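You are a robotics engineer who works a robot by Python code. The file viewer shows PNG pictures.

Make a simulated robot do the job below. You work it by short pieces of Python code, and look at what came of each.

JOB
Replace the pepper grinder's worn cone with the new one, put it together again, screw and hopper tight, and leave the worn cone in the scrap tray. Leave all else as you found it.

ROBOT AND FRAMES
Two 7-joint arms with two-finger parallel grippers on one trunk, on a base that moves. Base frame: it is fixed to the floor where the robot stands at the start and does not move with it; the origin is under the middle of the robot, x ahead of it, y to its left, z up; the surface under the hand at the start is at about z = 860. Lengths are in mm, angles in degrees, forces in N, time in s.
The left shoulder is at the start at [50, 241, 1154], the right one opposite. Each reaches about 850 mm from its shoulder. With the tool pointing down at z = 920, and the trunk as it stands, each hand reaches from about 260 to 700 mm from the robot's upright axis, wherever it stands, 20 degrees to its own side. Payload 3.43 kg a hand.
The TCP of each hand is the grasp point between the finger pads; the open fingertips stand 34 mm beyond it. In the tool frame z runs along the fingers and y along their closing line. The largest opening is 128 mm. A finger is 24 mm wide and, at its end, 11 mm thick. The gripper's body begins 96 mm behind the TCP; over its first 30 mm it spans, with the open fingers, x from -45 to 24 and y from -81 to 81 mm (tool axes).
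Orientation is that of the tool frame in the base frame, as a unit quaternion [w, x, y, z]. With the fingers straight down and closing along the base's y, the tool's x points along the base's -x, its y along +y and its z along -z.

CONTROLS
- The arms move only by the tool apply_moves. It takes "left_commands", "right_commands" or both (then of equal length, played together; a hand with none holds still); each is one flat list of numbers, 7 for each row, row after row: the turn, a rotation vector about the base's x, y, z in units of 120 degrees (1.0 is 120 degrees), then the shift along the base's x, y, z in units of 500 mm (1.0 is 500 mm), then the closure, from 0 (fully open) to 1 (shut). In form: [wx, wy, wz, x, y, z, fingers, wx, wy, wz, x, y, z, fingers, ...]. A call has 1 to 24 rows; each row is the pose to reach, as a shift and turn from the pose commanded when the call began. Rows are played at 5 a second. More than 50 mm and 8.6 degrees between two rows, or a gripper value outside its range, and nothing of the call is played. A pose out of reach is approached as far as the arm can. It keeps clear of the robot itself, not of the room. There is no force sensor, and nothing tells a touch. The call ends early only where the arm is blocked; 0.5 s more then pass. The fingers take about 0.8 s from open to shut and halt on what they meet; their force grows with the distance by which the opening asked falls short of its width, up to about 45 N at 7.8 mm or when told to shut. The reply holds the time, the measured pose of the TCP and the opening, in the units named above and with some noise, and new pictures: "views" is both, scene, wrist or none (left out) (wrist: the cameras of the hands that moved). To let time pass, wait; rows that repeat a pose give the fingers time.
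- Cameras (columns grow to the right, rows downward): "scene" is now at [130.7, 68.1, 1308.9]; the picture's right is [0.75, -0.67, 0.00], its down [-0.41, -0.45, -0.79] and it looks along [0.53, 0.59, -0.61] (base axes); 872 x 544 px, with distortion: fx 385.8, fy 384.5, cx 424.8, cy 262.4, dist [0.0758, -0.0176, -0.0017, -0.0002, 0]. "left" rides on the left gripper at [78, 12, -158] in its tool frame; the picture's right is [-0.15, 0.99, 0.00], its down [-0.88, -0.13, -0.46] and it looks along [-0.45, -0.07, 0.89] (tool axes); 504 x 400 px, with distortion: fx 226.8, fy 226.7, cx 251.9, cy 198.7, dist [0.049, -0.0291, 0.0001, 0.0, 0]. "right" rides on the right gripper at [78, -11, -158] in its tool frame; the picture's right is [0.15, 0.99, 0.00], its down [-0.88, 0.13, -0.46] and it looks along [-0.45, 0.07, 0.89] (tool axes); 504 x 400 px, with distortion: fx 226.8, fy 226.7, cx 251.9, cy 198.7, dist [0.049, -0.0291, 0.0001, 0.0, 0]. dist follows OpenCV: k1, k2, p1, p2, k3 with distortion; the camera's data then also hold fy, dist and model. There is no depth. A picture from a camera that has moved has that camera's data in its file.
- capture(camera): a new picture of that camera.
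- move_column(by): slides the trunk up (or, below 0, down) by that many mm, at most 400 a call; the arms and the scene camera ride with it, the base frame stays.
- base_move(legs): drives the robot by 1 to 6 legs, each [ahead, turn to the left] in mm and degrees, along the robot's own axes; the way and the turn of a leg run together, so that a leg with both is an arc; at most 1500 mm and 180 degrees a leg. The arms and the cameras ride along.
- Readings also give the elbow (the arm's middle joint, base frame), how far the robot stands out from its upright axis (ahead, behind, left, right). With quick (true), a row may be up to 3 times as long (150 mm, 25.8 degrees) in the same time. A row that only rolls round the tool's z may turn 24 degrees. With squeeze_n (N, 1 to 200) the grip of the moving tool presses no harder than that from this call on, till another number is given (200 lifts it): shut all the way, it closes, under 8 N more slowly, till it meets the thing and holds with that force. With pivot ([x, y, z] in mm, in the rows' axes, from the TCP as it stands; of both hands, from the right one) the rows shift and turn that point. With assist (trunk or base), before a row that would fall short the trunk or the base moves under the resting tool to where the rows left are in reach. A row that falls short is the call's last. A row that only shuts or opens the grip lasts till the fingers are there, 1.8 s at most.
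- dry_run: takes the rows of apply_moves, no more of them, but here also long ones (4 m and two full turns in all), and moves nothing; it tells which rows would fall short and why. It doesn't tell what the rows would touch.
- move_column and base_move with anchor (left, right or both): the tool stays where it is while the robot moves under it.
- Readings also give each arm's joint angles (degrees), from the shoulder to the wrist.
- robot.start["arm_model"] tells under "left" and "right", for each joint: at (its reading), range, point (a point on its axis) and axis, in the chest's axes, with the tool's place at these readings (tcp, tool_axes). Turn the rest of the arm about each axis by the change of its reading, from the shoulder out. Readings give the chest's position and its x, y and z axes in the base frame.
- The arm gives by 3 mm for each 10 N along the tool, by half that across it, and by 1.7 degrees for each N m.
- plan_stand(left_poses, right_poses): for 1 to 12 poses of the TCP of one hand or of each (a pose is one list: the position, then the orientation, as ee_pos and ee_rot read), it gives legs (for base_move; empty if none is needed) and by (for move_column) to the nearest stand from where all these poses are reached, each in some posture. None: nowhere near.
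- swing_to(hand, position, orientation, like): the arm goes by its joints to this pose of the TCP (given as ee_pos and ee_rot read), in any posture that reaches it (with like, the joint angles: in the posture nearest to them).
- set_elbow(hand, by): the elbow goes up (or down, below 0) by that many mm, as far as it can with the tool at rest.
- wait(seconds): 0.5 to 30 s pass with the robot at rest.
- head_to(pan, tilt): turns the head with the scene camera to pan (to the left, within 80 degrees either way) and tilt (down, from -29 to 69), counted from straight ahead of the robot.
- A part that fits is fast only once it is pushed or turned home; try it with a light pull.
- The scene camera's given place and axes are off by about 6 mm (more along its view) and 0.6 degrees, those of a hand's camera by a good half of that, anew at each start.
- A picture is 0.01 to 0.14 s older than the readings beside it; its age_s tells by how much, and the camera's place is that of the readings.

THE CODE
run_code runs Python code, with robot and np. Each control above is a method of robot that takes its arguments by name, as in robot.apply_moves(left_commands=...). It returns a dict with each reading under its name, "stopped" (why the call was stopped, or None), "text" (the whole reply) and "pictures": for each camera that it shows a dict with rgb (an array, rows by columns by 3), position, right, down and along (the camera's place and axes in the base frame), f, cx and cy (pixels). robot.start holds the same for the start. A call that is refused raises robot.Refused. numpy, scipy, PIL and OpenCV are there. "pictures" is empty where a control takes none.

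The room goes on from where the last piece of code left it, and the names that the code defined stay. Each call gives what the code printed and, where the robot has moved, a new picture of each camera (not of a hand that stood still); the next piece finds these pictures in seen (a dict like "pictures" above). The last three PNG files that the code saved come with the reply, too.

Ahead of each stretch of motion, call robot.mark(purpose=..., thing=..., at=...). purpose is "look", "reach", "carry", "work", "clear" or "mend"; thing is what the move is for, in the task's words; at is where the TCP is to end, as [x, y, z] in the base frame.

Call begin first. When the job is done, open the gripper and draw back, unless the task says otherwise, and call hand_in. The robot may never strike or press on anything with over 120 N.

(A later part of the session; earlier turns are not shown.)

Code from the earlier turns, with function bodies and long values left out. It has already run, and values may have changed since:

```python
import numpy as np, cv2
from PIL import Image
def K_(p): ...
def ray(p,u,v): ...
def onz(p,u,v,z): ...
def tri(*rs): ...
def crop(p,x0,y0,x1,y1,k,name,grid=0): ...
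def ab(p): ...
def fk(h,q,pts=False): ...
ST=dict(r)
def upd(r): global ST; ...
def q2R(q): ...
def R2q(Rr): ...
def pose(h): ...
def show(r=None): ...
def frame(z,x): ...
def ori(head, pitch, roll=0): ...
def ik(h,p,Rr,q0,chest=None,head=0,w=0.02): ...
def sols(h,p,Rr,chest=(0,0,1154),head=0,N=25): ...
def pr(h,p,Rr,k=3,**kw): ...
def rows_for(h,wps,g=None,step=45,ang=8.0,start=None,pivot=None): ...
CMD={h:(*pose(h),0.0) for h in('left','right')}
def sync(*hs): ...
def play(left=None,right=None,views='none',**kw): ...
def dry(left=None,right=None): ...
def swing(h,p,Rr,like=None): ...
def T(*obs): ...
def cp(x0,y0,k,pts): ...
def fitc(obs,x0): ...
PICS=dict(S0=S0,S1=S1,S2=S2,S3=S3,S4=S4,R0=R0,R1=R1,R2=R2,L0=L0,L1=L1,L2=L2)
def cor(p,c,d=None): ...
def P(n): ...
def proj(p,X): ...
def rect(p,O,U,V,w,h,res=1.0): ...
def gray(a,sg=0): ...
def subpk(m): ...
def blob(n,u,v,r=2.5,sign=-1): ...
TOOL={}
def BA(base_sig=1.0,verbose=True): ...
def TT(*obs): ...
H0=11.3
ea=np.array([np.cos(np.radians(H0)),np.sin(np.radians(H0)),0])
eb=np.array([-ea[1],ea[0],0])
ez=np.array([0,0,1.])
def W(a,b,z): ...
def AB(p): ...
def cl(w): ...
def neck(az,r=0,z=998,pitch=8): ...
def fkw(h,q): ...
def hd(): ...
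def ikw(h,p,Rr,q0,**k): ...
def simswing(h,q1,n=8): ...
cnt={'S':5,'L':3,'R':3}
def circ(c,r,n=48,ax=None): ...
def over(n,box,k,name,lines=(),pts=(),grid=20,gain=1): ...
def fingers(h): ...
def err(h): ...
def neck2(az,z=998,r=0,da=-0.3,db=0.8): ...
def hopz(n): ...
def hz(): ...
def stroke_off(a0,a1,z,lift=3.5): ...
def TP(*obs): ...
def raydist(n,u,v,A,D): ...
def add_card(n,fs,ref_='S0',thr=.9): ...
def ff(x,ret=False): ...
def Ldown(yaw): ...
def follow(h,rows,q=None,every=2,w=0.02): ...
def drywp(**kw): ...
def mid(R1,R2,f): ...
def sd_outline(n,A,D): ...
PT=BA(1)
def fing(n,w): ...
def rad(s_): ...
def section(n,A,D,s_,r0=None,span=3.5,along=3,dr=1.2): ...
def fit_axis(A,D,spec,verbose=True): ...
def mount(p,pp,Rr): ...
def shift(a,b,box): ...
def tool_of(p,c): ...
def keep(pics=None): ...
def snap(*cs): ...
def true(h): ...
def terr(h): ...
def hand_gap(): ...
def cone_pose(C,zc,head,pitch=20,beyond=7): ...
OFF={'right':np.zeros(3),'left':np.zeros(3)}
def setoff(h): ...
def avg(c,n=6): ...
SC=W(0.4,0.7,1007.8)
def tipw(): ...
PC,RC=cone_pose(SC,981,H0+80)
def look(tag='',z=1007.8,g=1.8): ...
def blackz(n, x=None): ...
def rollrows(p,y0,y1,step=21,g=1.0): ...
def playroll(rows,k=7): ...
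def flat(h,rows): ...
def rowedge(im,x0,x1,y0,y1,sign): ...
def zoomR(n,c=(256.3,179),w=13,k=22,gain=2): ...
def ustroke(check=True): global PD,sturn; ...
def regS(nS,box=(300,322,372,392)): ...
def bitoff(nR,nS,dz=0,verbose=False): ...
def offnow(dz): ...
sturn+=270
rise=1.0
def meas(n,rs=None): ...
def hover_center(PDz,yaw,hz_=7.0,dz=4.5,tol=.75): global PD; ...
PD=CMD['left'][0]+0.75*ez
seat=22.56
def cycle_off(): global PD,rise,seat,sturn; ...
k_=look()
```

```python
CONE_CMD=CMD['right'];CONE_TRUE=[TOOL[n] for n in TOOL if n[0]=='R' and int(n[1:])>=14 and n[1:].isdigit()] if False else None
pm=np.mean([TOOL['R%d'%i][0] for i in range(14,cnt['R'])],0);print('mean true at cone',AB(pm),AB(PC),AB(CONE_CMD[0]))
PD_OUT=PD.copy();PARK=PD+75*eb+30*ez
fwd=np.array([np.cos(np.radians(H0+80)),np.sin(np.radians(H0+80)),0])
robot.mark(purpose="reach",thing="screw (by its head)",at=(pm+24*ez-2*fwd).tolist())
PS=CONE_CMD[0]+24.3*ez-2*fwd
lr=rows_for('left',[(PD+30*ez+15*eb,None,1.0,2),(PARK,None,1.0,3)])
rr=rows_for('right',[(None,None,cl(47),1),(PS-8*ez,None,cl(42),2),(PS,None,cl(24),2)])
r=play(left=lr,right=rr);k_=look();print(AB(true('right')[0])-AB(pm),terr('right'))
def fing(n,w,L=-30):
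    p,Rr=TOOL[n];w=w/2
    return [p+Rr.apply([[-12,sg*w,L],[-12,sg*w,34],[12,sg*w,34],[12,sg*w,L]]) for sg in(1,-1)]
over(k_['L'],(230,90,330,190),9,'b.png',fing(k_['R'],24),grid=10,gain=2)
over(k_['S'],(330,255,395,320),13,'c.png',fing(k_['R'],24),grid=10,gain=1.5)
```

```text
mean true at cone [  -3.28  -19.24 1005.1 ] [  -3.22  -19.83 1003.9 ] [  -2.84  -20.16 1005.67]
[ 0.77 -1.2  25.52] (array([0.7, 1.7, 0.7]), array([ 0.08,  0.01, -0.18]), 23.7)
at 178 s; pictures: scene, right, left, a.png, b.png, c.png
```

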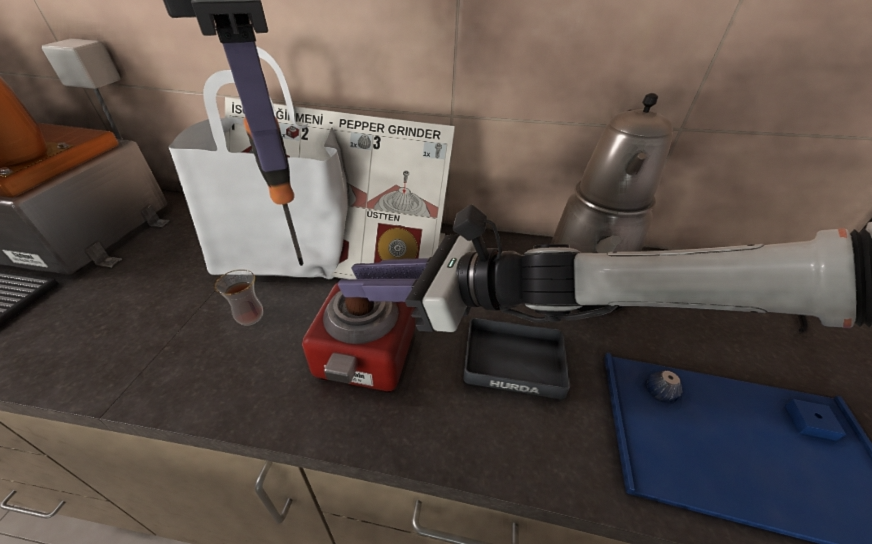

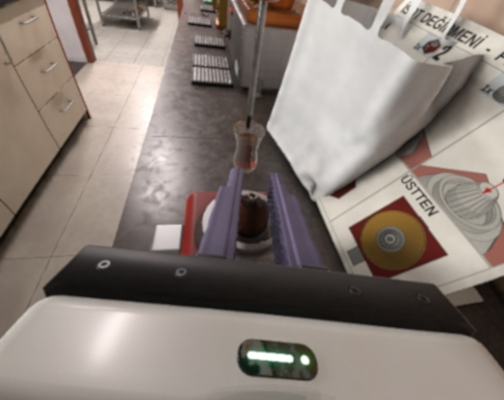

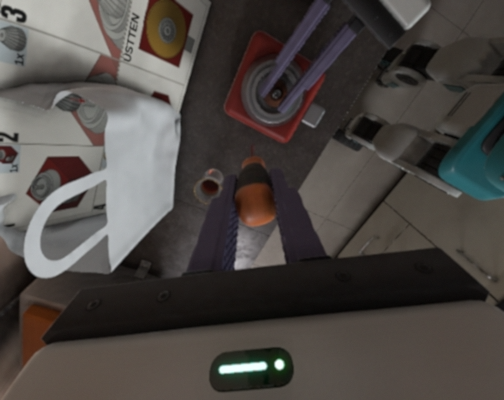

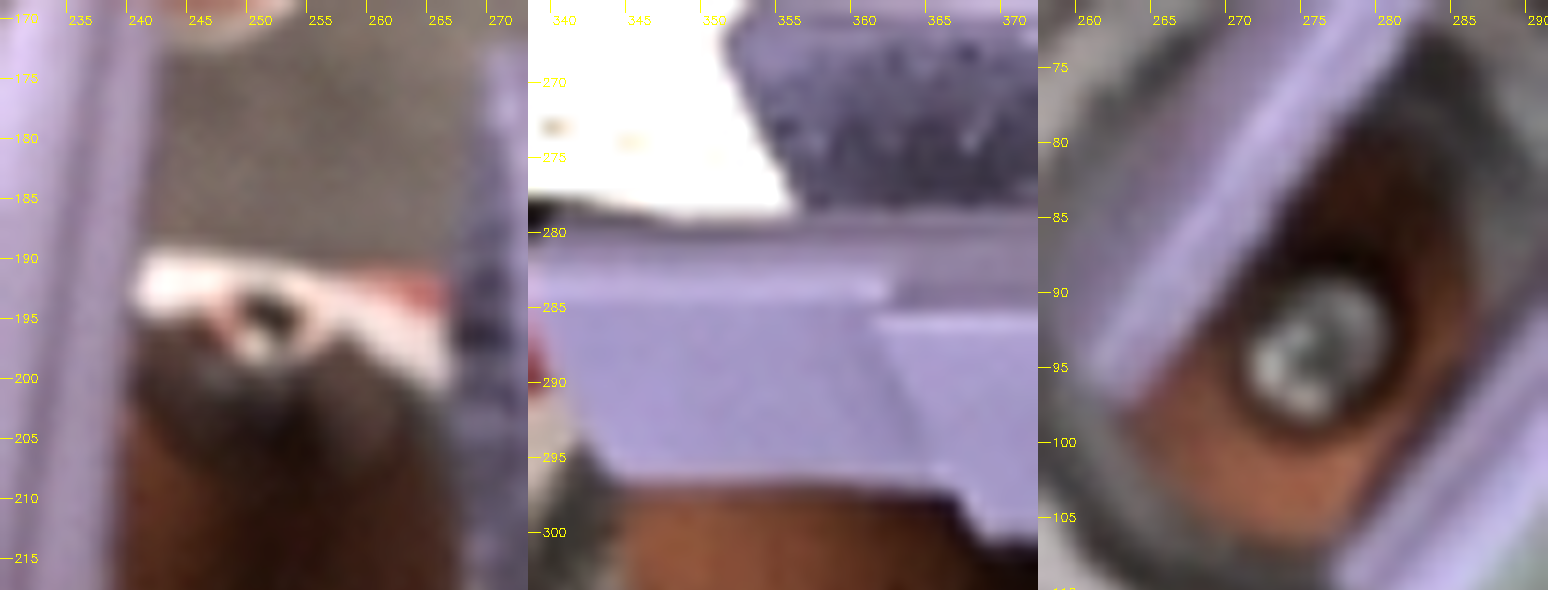

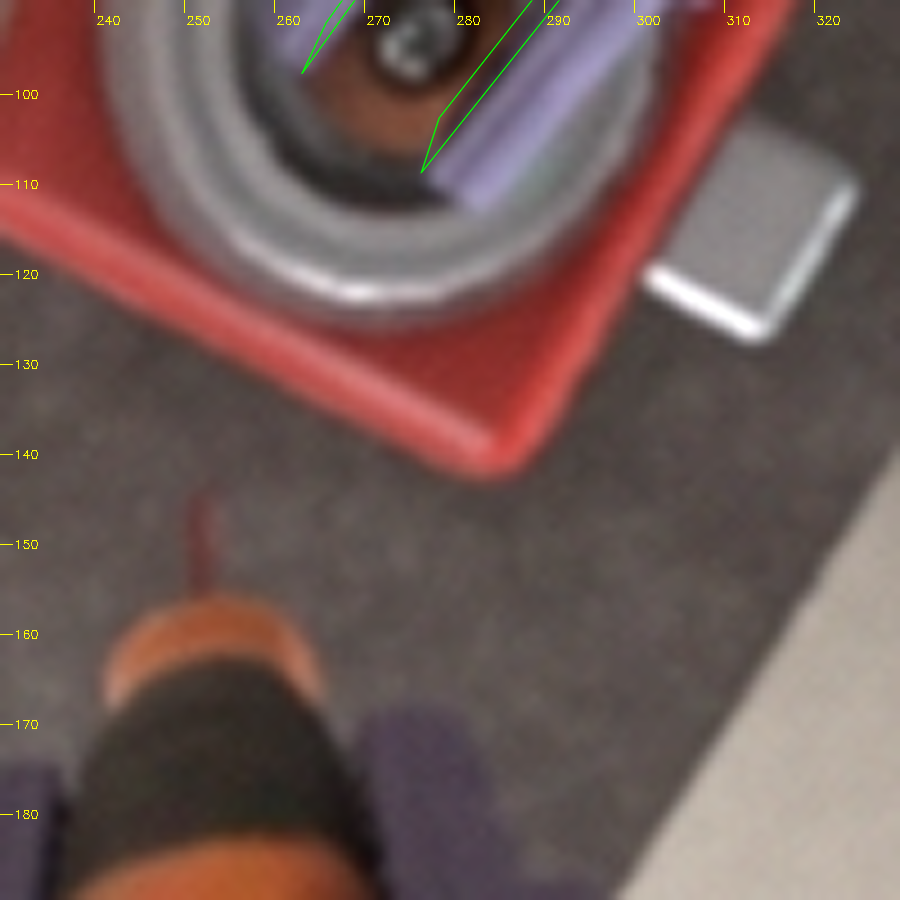

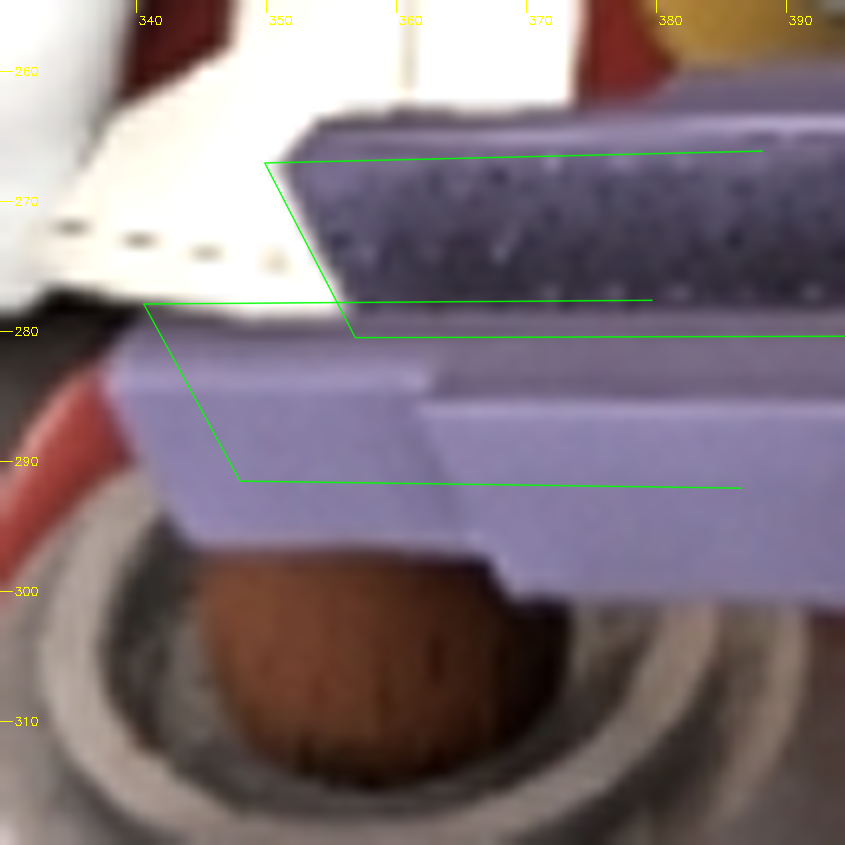

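```python
p,Rr=TOOL[k_['R']]
X=TP((k_['R'],251.6,195.4),(k_['L'],276.2,93.6));print(X,Rr.inv().apply(X[2]-p))
yv=RC.as_matrix()[:,1]
PS=PS-2.6*ez-1.2*yv
r=play(right=rows_for('right',[(PS,None,cl(18),2)]));k_=look()
p,Rr=TOOL[k_['R']];print(AB(p),AB(p+Rr.apply([-12,0,34])))
over(k_['S'],(330,255,395,320),13,'c.png',fing(k_['R'],18),grid=10,gain=1.5)
```

```text
(array([  -0.2 ,    0.08, 1013.67]), array([0.2, 0.2]), array([ 474.19,  600.44, 1013.67])) [-8.91 -1.34 25.15]
[  -4.37  -19.95 1027.95] [   0.57    7.49 1005.09]
at 179 s; pictures: scene, right, a.png, c.png
```

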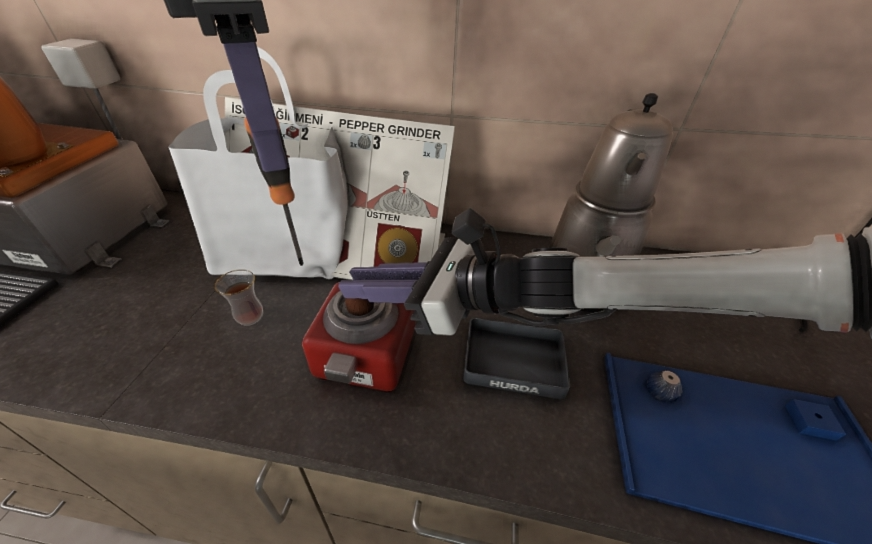

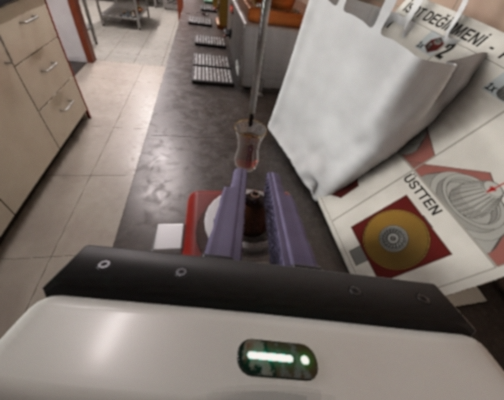

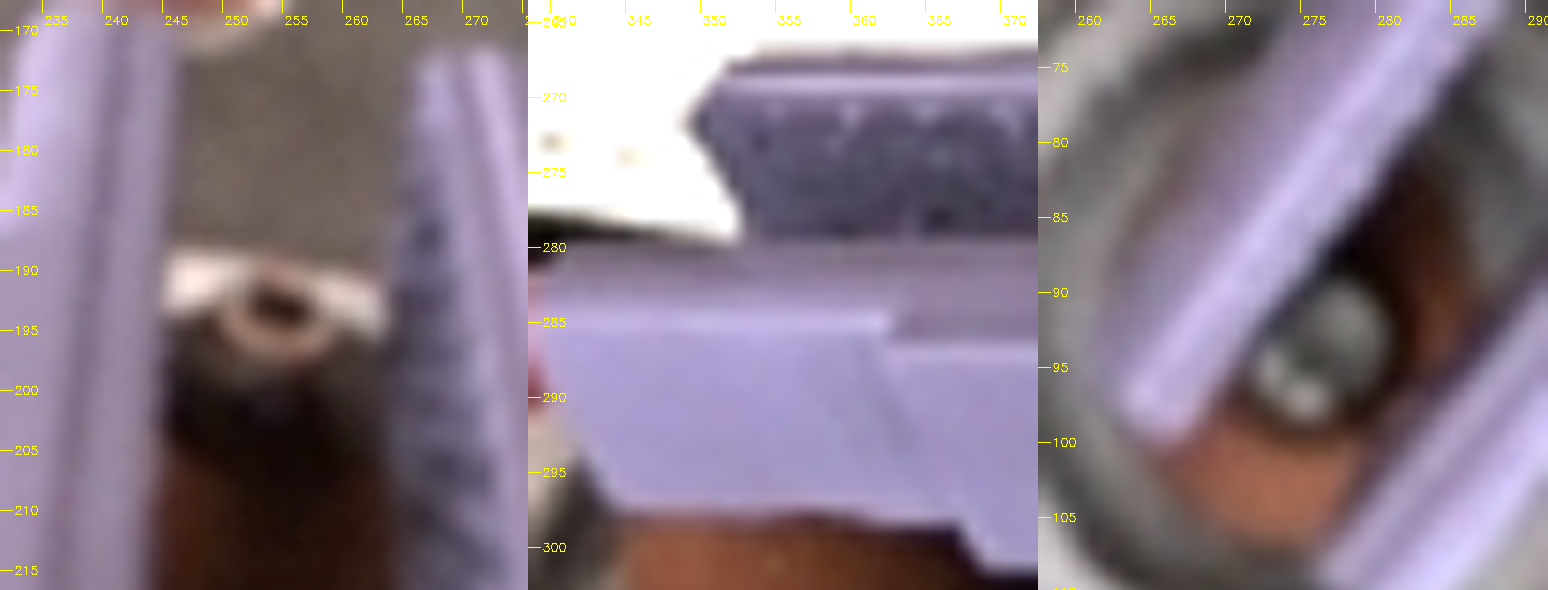

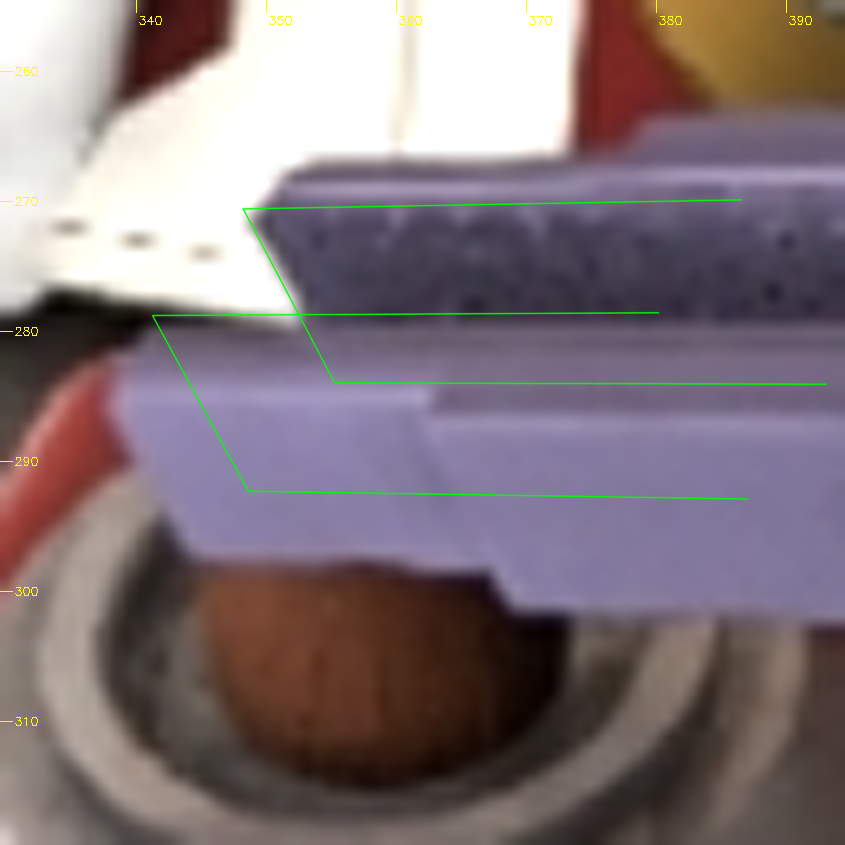

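```python
r=play(right=rows_for('right',[(PS,None,1.0,1)]),squeeze_n=15);print(ST['right_gripper_width']);k0=snap();S_PICK=k0
robot.mark(purpose="carry",thing="screw (out of the worn cone)",at=(PS+30*ez).tolist())
r=play(right=rows_for('right',[(PS+6*ez,None,1.0,3)]));k_=look();print(terr('right'))
Image.fromarray(np.hstack([zoomR(n,(254,196),w=20,k=14,gain=2) for n in(k0['R'],k_['R'])])).save('b.png')
```

```text
9.8
(array([ 0.3,  2.2, -0.3]), array([ 0.26, -0.07, -0.11]), 9.7)
at 181 s; pictures: scene, right, a.png, b.png
```

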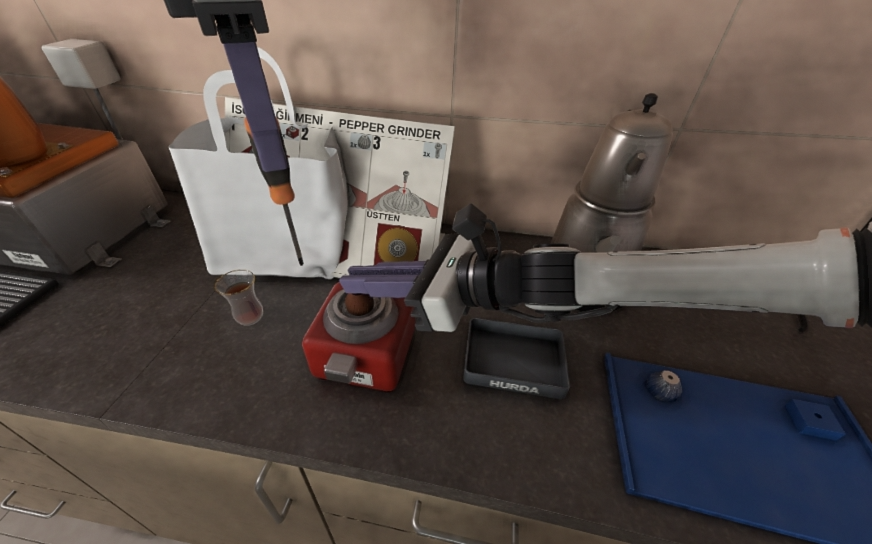

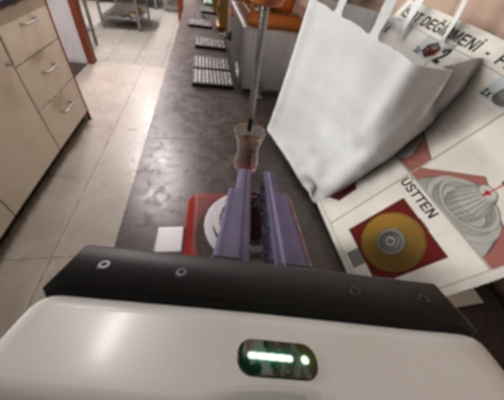

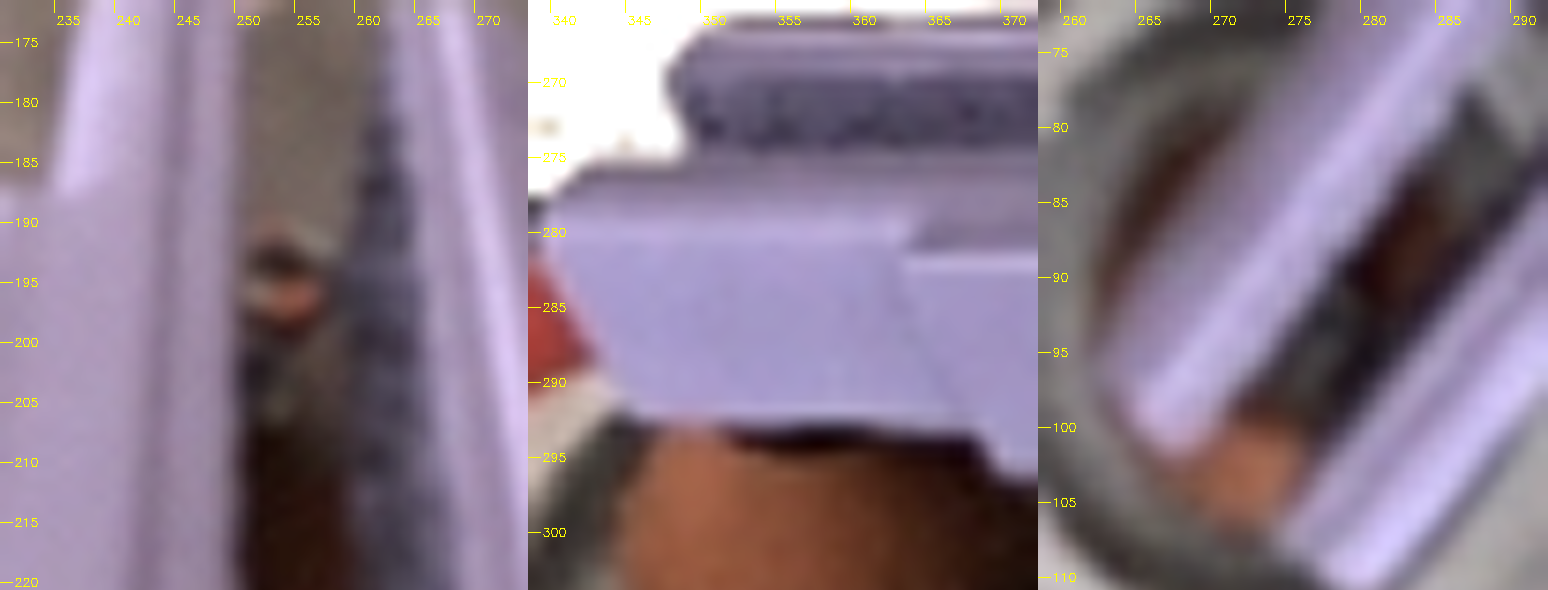

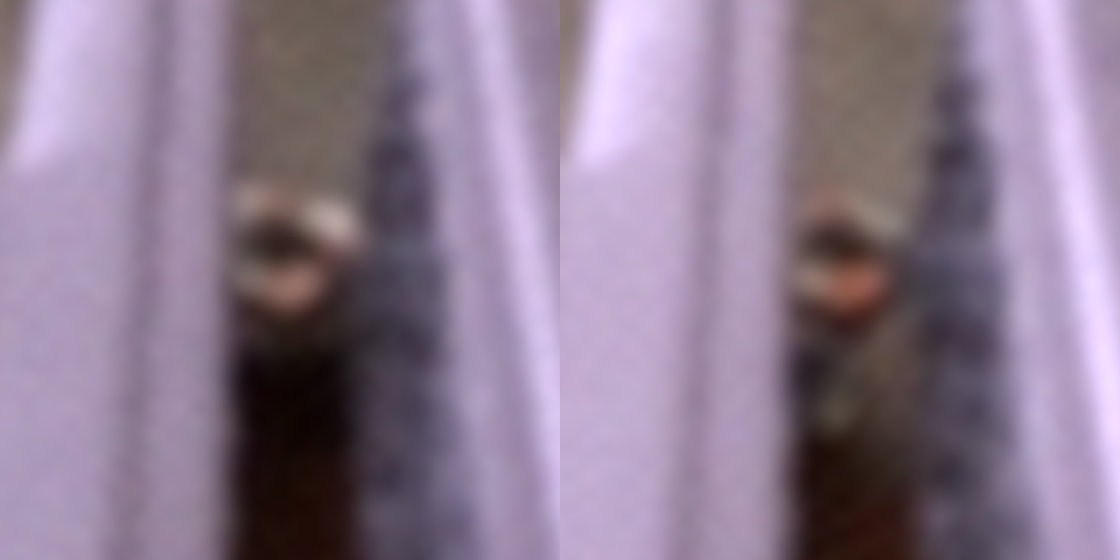

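```python
r=play(right=rows_for('right',[(PS+18*ez,None,1.0,3),(PS+34*ez,None,1.0,2)]));print(terr('right'))
nR=avg('right');nS=avg('scene');nL=avg('left');print(nR,nS,nL)
Image.fromarray(np.hstack([zoomR(nR,(254,207),w=24,k=14,gain=2.2),zoomR(nS,(354,277),w=24,k=14,gain=1.8)])).save('b.png')
Image.fromarray(zoomR(nL,(277,96),w=24,k=14,gain=2.2)).save('a.png')
```

```text
(array([0.3, 0.6, 0.3]), array([ 0.09, -0.06, -0.15]), 9.7)
R56 S51 L26
at 182 s; pictures: scene, right, b.png, a.png
```

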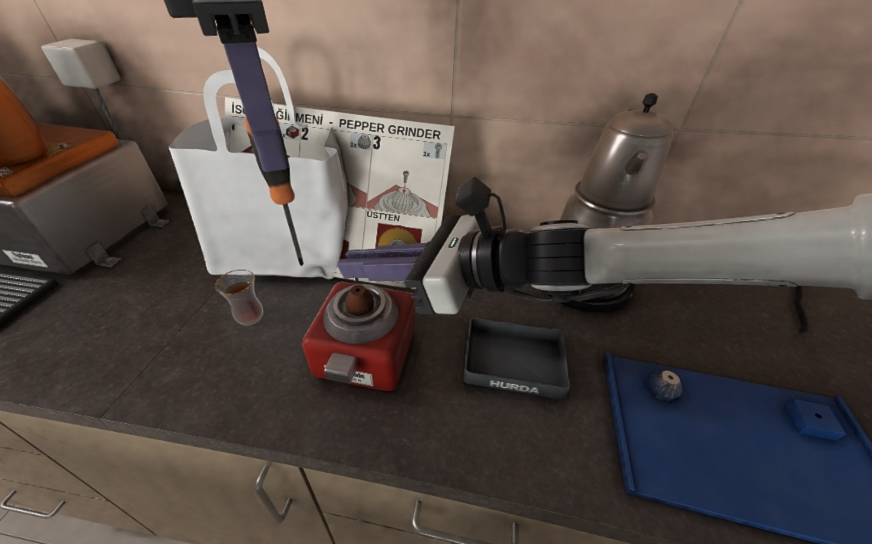

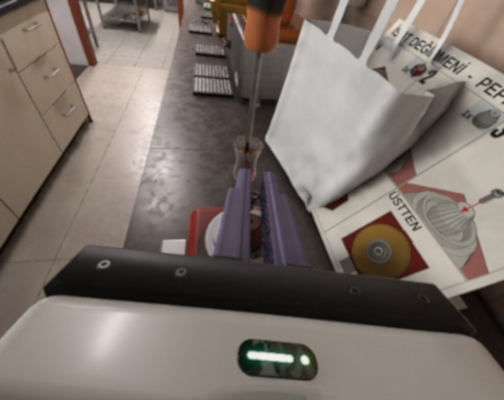

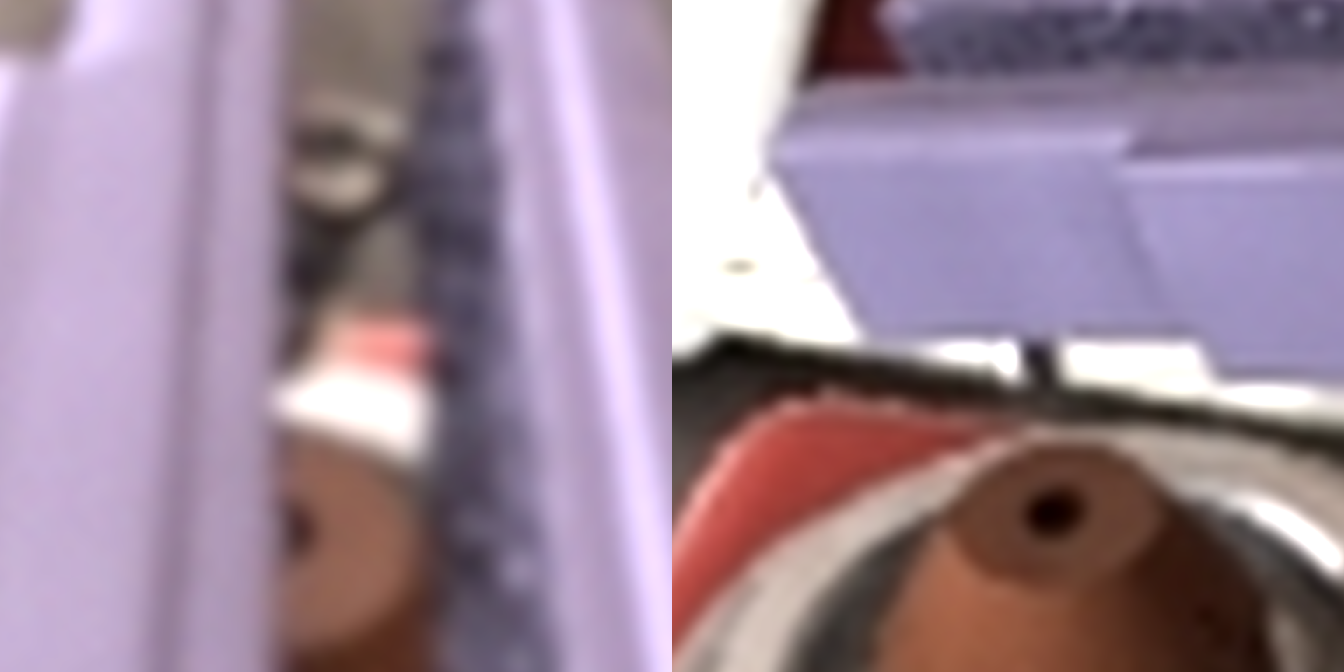

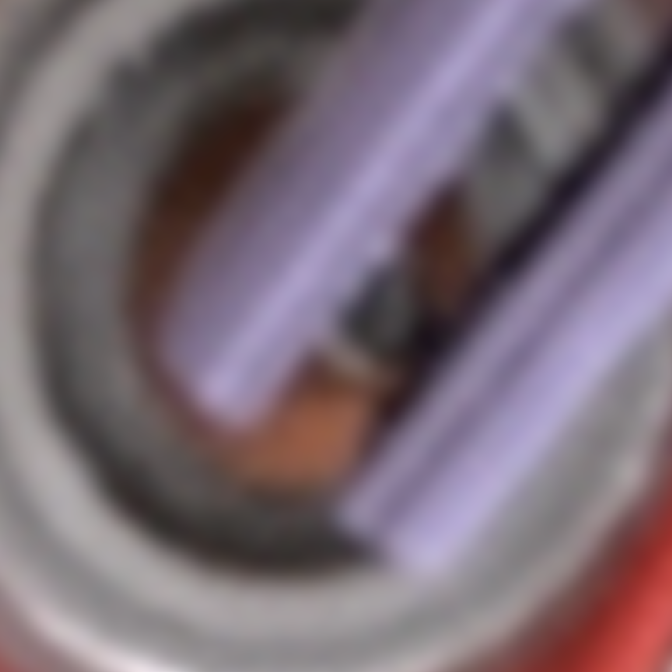

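```python
SCR_R,SCR_S=nR,nS
NC=PT['cone'].copy()
def hdir(h): return np.array([np.cos(np.radians(h)),np.sin(np.radians(h)),0])
RN=ori(H0+45,20);PN=NC-20.8*hdir(H0+45)+44*ez     # TCP with the screw's tip at the new cone's top
robot.mark(purpose="carry",thing="screw (into the new cone's bore)",at=(PN-18*ez).tolist())
OFF['right']=0.3*ea+1.4*eb
rr=rows_for('right',[(W(10,-200,1050),ori(H0+65,20),1),(PN-OFF['right']+45*ez,RN,1),(PN-OFF['right']+7*ez,RN,1,2)])
follow('right',rr,every=3)
if 'every' in dry(right=rr):
    r=play(right=rr);show();print(terr('right'),AB(true('right')[0])-AB(PN))
    nR=avg('right');nS=avg('scene');print(nR,nS,proj(P(nS),NC),proj(P(nR),NC))
    Image.fromarray(np.hstack([zoomR(nR,(254,207),w=24,k=14,gain=2.2),zoomR(nS,(671,372),w=24,k=14,gain=2.2)])).save('b.png')
```

```text
0 [  -1.  -66. 1059.] [ 101.   22. -120.   94. -135.  -11.   51.] 0 [ 341. -341.   46.]
3 [  10. -200. 1050.] [ 100.   45. -120.  107. -137.   -6.   46.] 0 [ 281. -447.   29.]
6 [  11. -330. 1020.] [ 100.   63. -127.  110. -141.  -11.   43.] 0 [ 206. -509.   17.]
9 [  13. -459.  989.] [ 104.   75. -137.  104. -148.  -19.   46.] 0 [ 144. -537.    9.]
11 [  13. -459.  951.] [  92.   73. -130.  100. -140.  -22.   35.] 0 [ 158. -532.   -8.]
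every row is in reach
t 185.2 stopped None
left [459.1, 673.2, 1220.9] z [ 0.  0. -1.] x [ 0.72 -0.69 -0.  ] w 28.6 q [136.8, 31.0, -127.7, 71.1, 129.3, -94.9, 153.5] elb [170.4, 748.2, 1418.0]
right [576.3, 154.6, 950.1] z [ 0.52  0.78 -0.34] x [0.18 0.28 0.94] w 9.7 q [86.0, 73.2, -123.3, 99.9, -141.7, -21.3, 35.6] elb [258.7, -172.9, 1207.5]
base [2.9, 317.9, 11.3] out [583.0, 280.0, 461.0, 597.0] chest [4.3, 319.9, 1227.0] [-396.0, 5.0]
(array([-0.8,  3.2, -0.3]), array([ 0.16, -0.36,  0.02]), 9.7) [-1.12  1.75  6.72]
R57 S52 [[669.3  378.08]] [[250.6  218.94]]
at 185 s; pictures: scene, right, b.png
```

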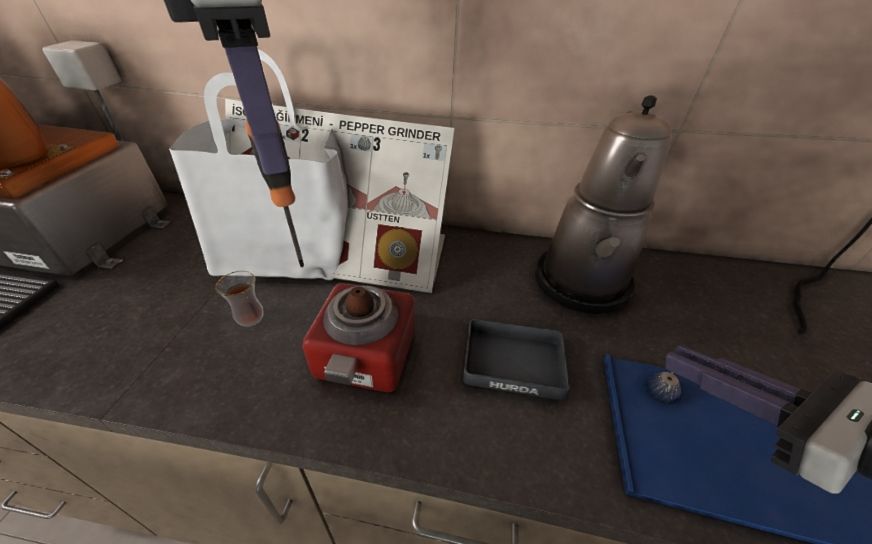

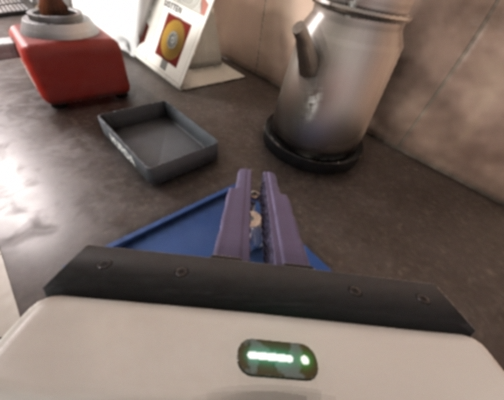

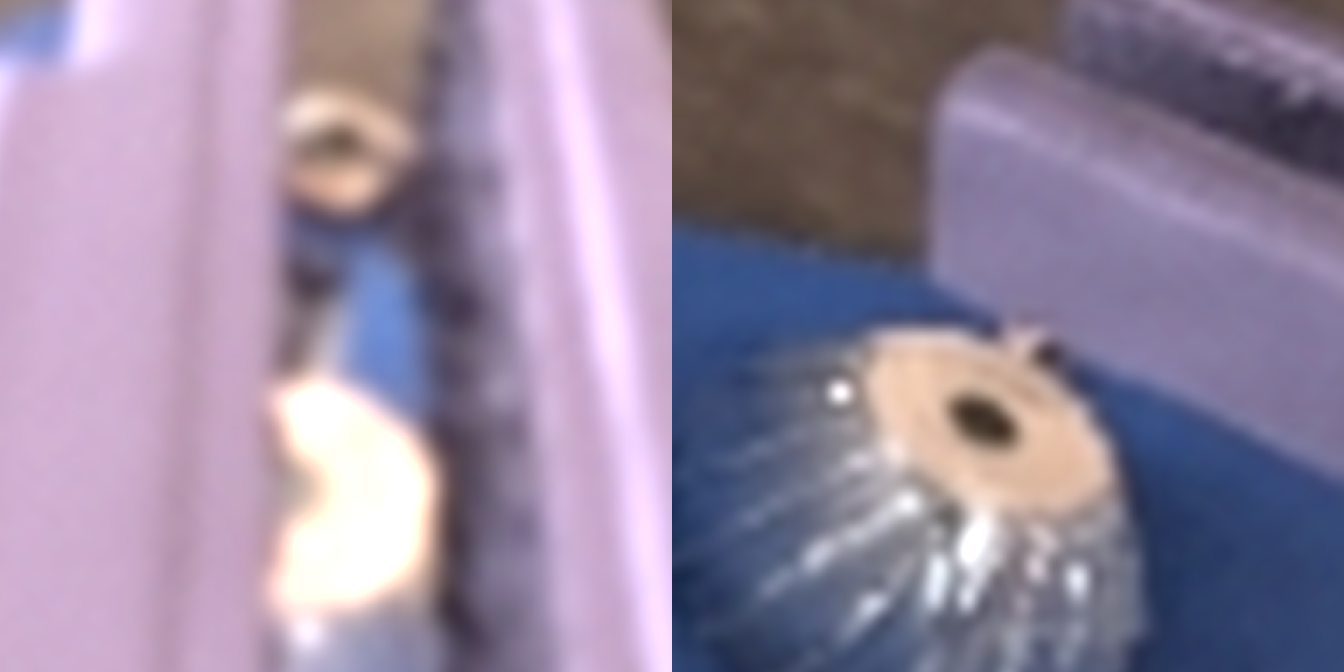

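```python
def cyl(n,A,B,r):
    c=np.cross(A-P(n)['position'],B-A);c/=np.linalg.norm(c);return [np.array([A+sg*r*c,B+sg*r*c]) for sg in(1,-1)]+[circ(A,r)]
p,Rr=TOOL[nR]
Tt=Rr.apply(RN.inv().apply(NC-PN))+p;print(AB(Tt)-AB(NC))
over(nS,(657,362,687,388),30,'a.png',cyl(nS,Tt,Tt+25*ez,2.5)+[circ(NC,2.8),circ(NC,10.3),np.array([NC,NC+8*ez])],grid=2,gain=1.7)
over(nR,(240,185,270,232),20,'b.png',cyl(nR,Tt,Tt+25*ez,2.5)+[circ(NC,2.8),circ(NC,10.3),circ(Tt+26*ez,4.9),np.array([NC,NC+8*ez])],grid=2,gain=1.3)
p,Rr=TOOL[SCR_R];T0=Rr.apply(RN.inv().apply(NC-PN))+p
over(SCR_S,(342,270,372,296),30,'c.png',cyl(SCR_S,T0,T0+25*ez,2.5)+[circ(np.r_[SC[:2],1004],2.8)],grid=2,gain=1.7)
```

```text
[-0.85  1.88  6.86]
at 185 s; pictures: a.png, b.png, c.png
```

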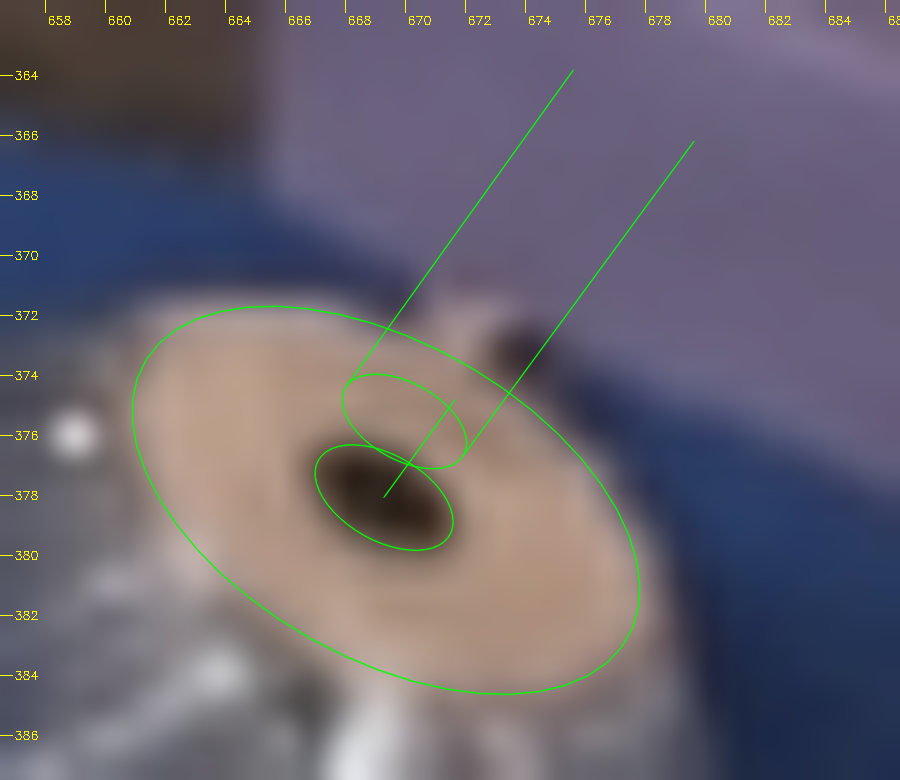

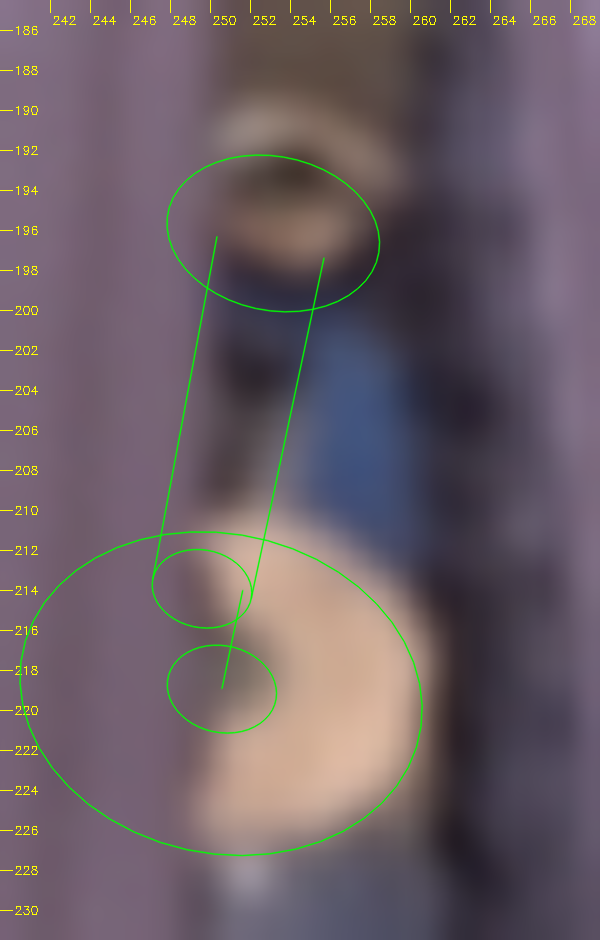

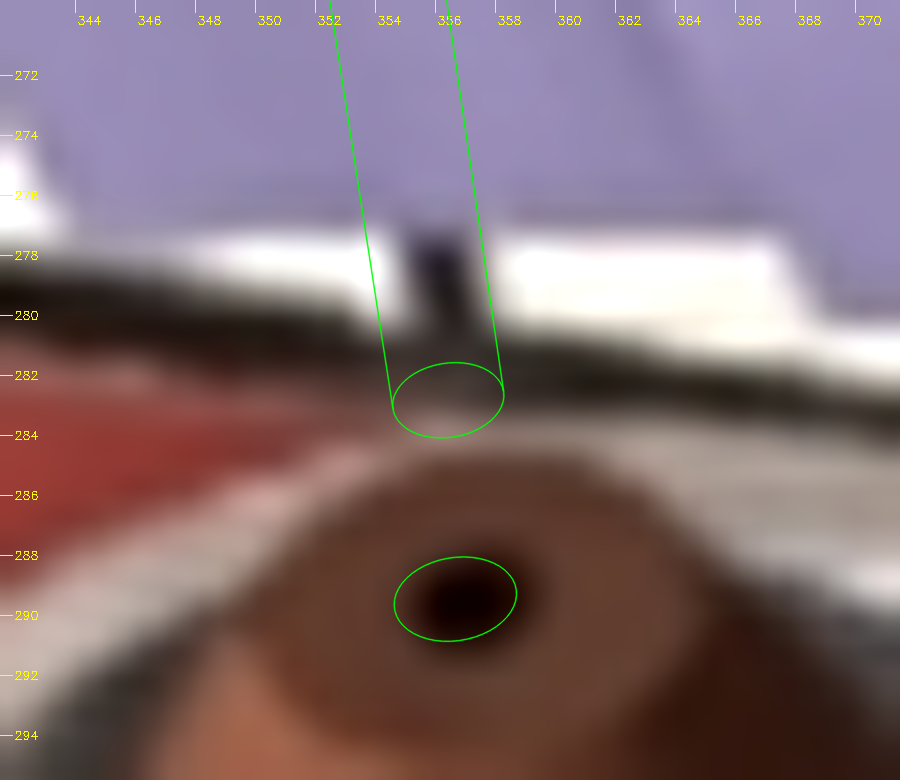

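```python
tipS=RN.inv().apply(NC-PN)
def chk_screw():
    global nR,nS,Tt
    nR=avg('right',4);nS=avg('scene',4);p,Rr=TOOL[nR];Tt=Rr.apply(tipS)+p;print('tip-hole',AB(Tt)-AB(NC))
    over(nS,(657,362,687,388),30,'a.png',cyl(nS,Tt,Tt+25*ez,2.5)+[circ(NC,2.8),circ(NC,10.3),np.array([NC,NC+12*ez])],grid=2,gain=1.7)
    over(nR,(240,185,270,232),20,'b.png',cyl(nR,Tt,Tt+25*ez,2.5)+[circ(NC,2.8),circ(NC,10.3),np.array([NC,NC+12*ez])],grid=2,gain=1.3)
p,Rr,_=CMD['right']
r=play(right=rows_for('right',[(p+0.85*ea-1.9*eb-5*ez,None,1,2)]));chk_screw()
```

```text
tip-hole [-0.75 -0.19  1.75]
at 186 s; pictures: scene, right, a.png, b.png
```

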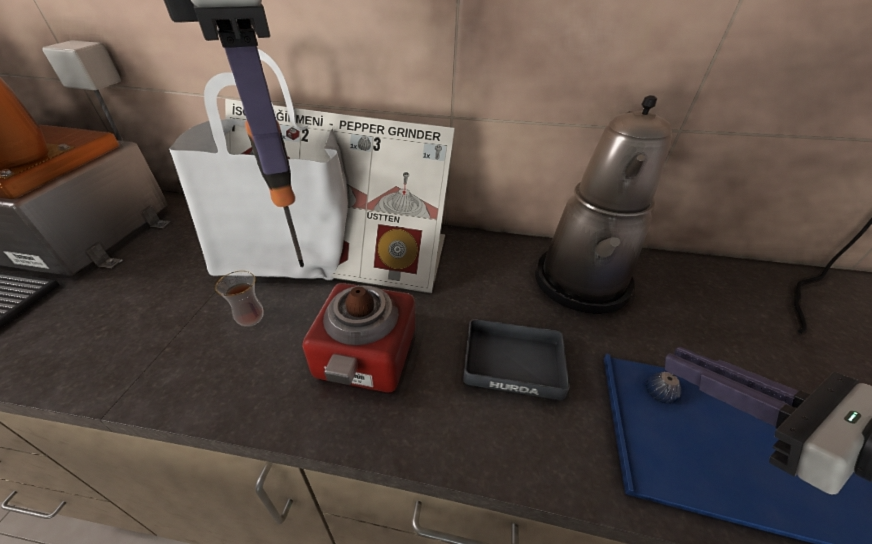

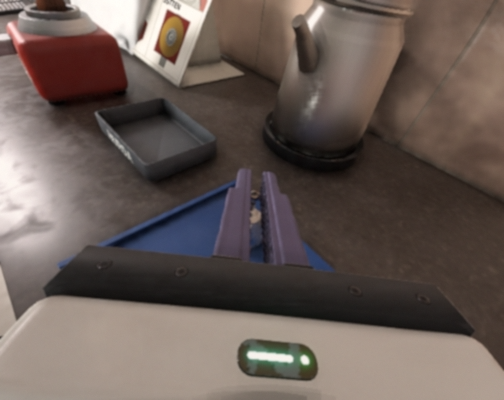

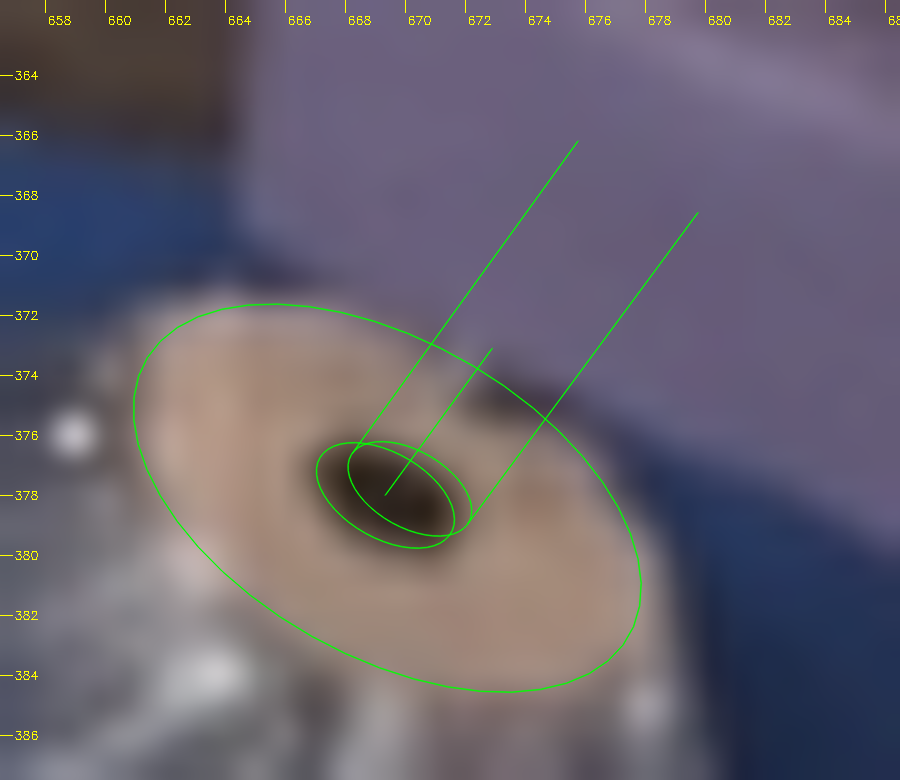

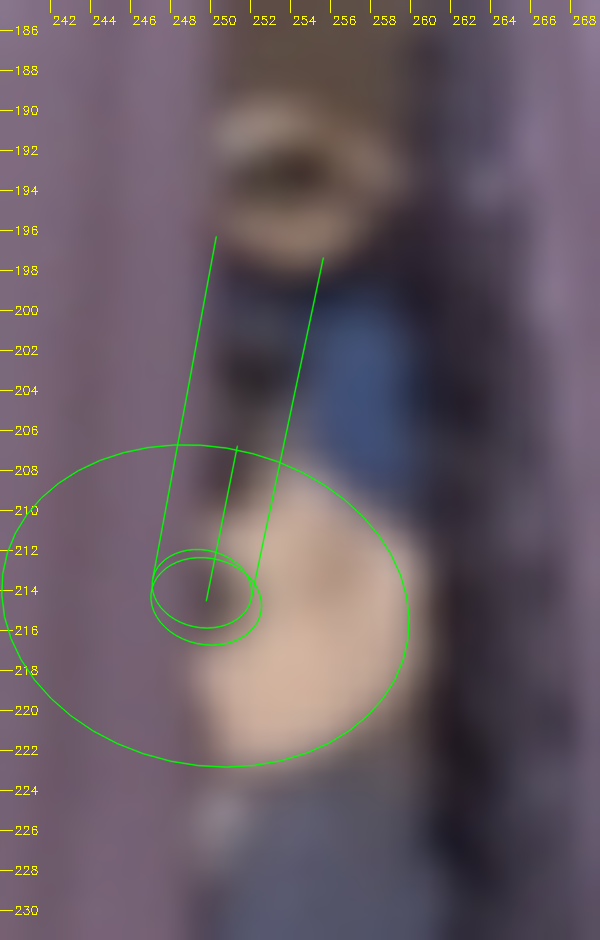

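```python
tipS=RN.inv().apply(NC-PN+4.2*ez)
p,Rr,_=CMD['right']
r=play(right=rows_for('right',[(p+0.8*ea+.2*eb-4.5*ez,None,1,2)]));chk_screw()
```

```text
tip-hole [ 2.24 -2.99  1.23]
at 187 s; pictures: scene, right, a.png, b.png
```

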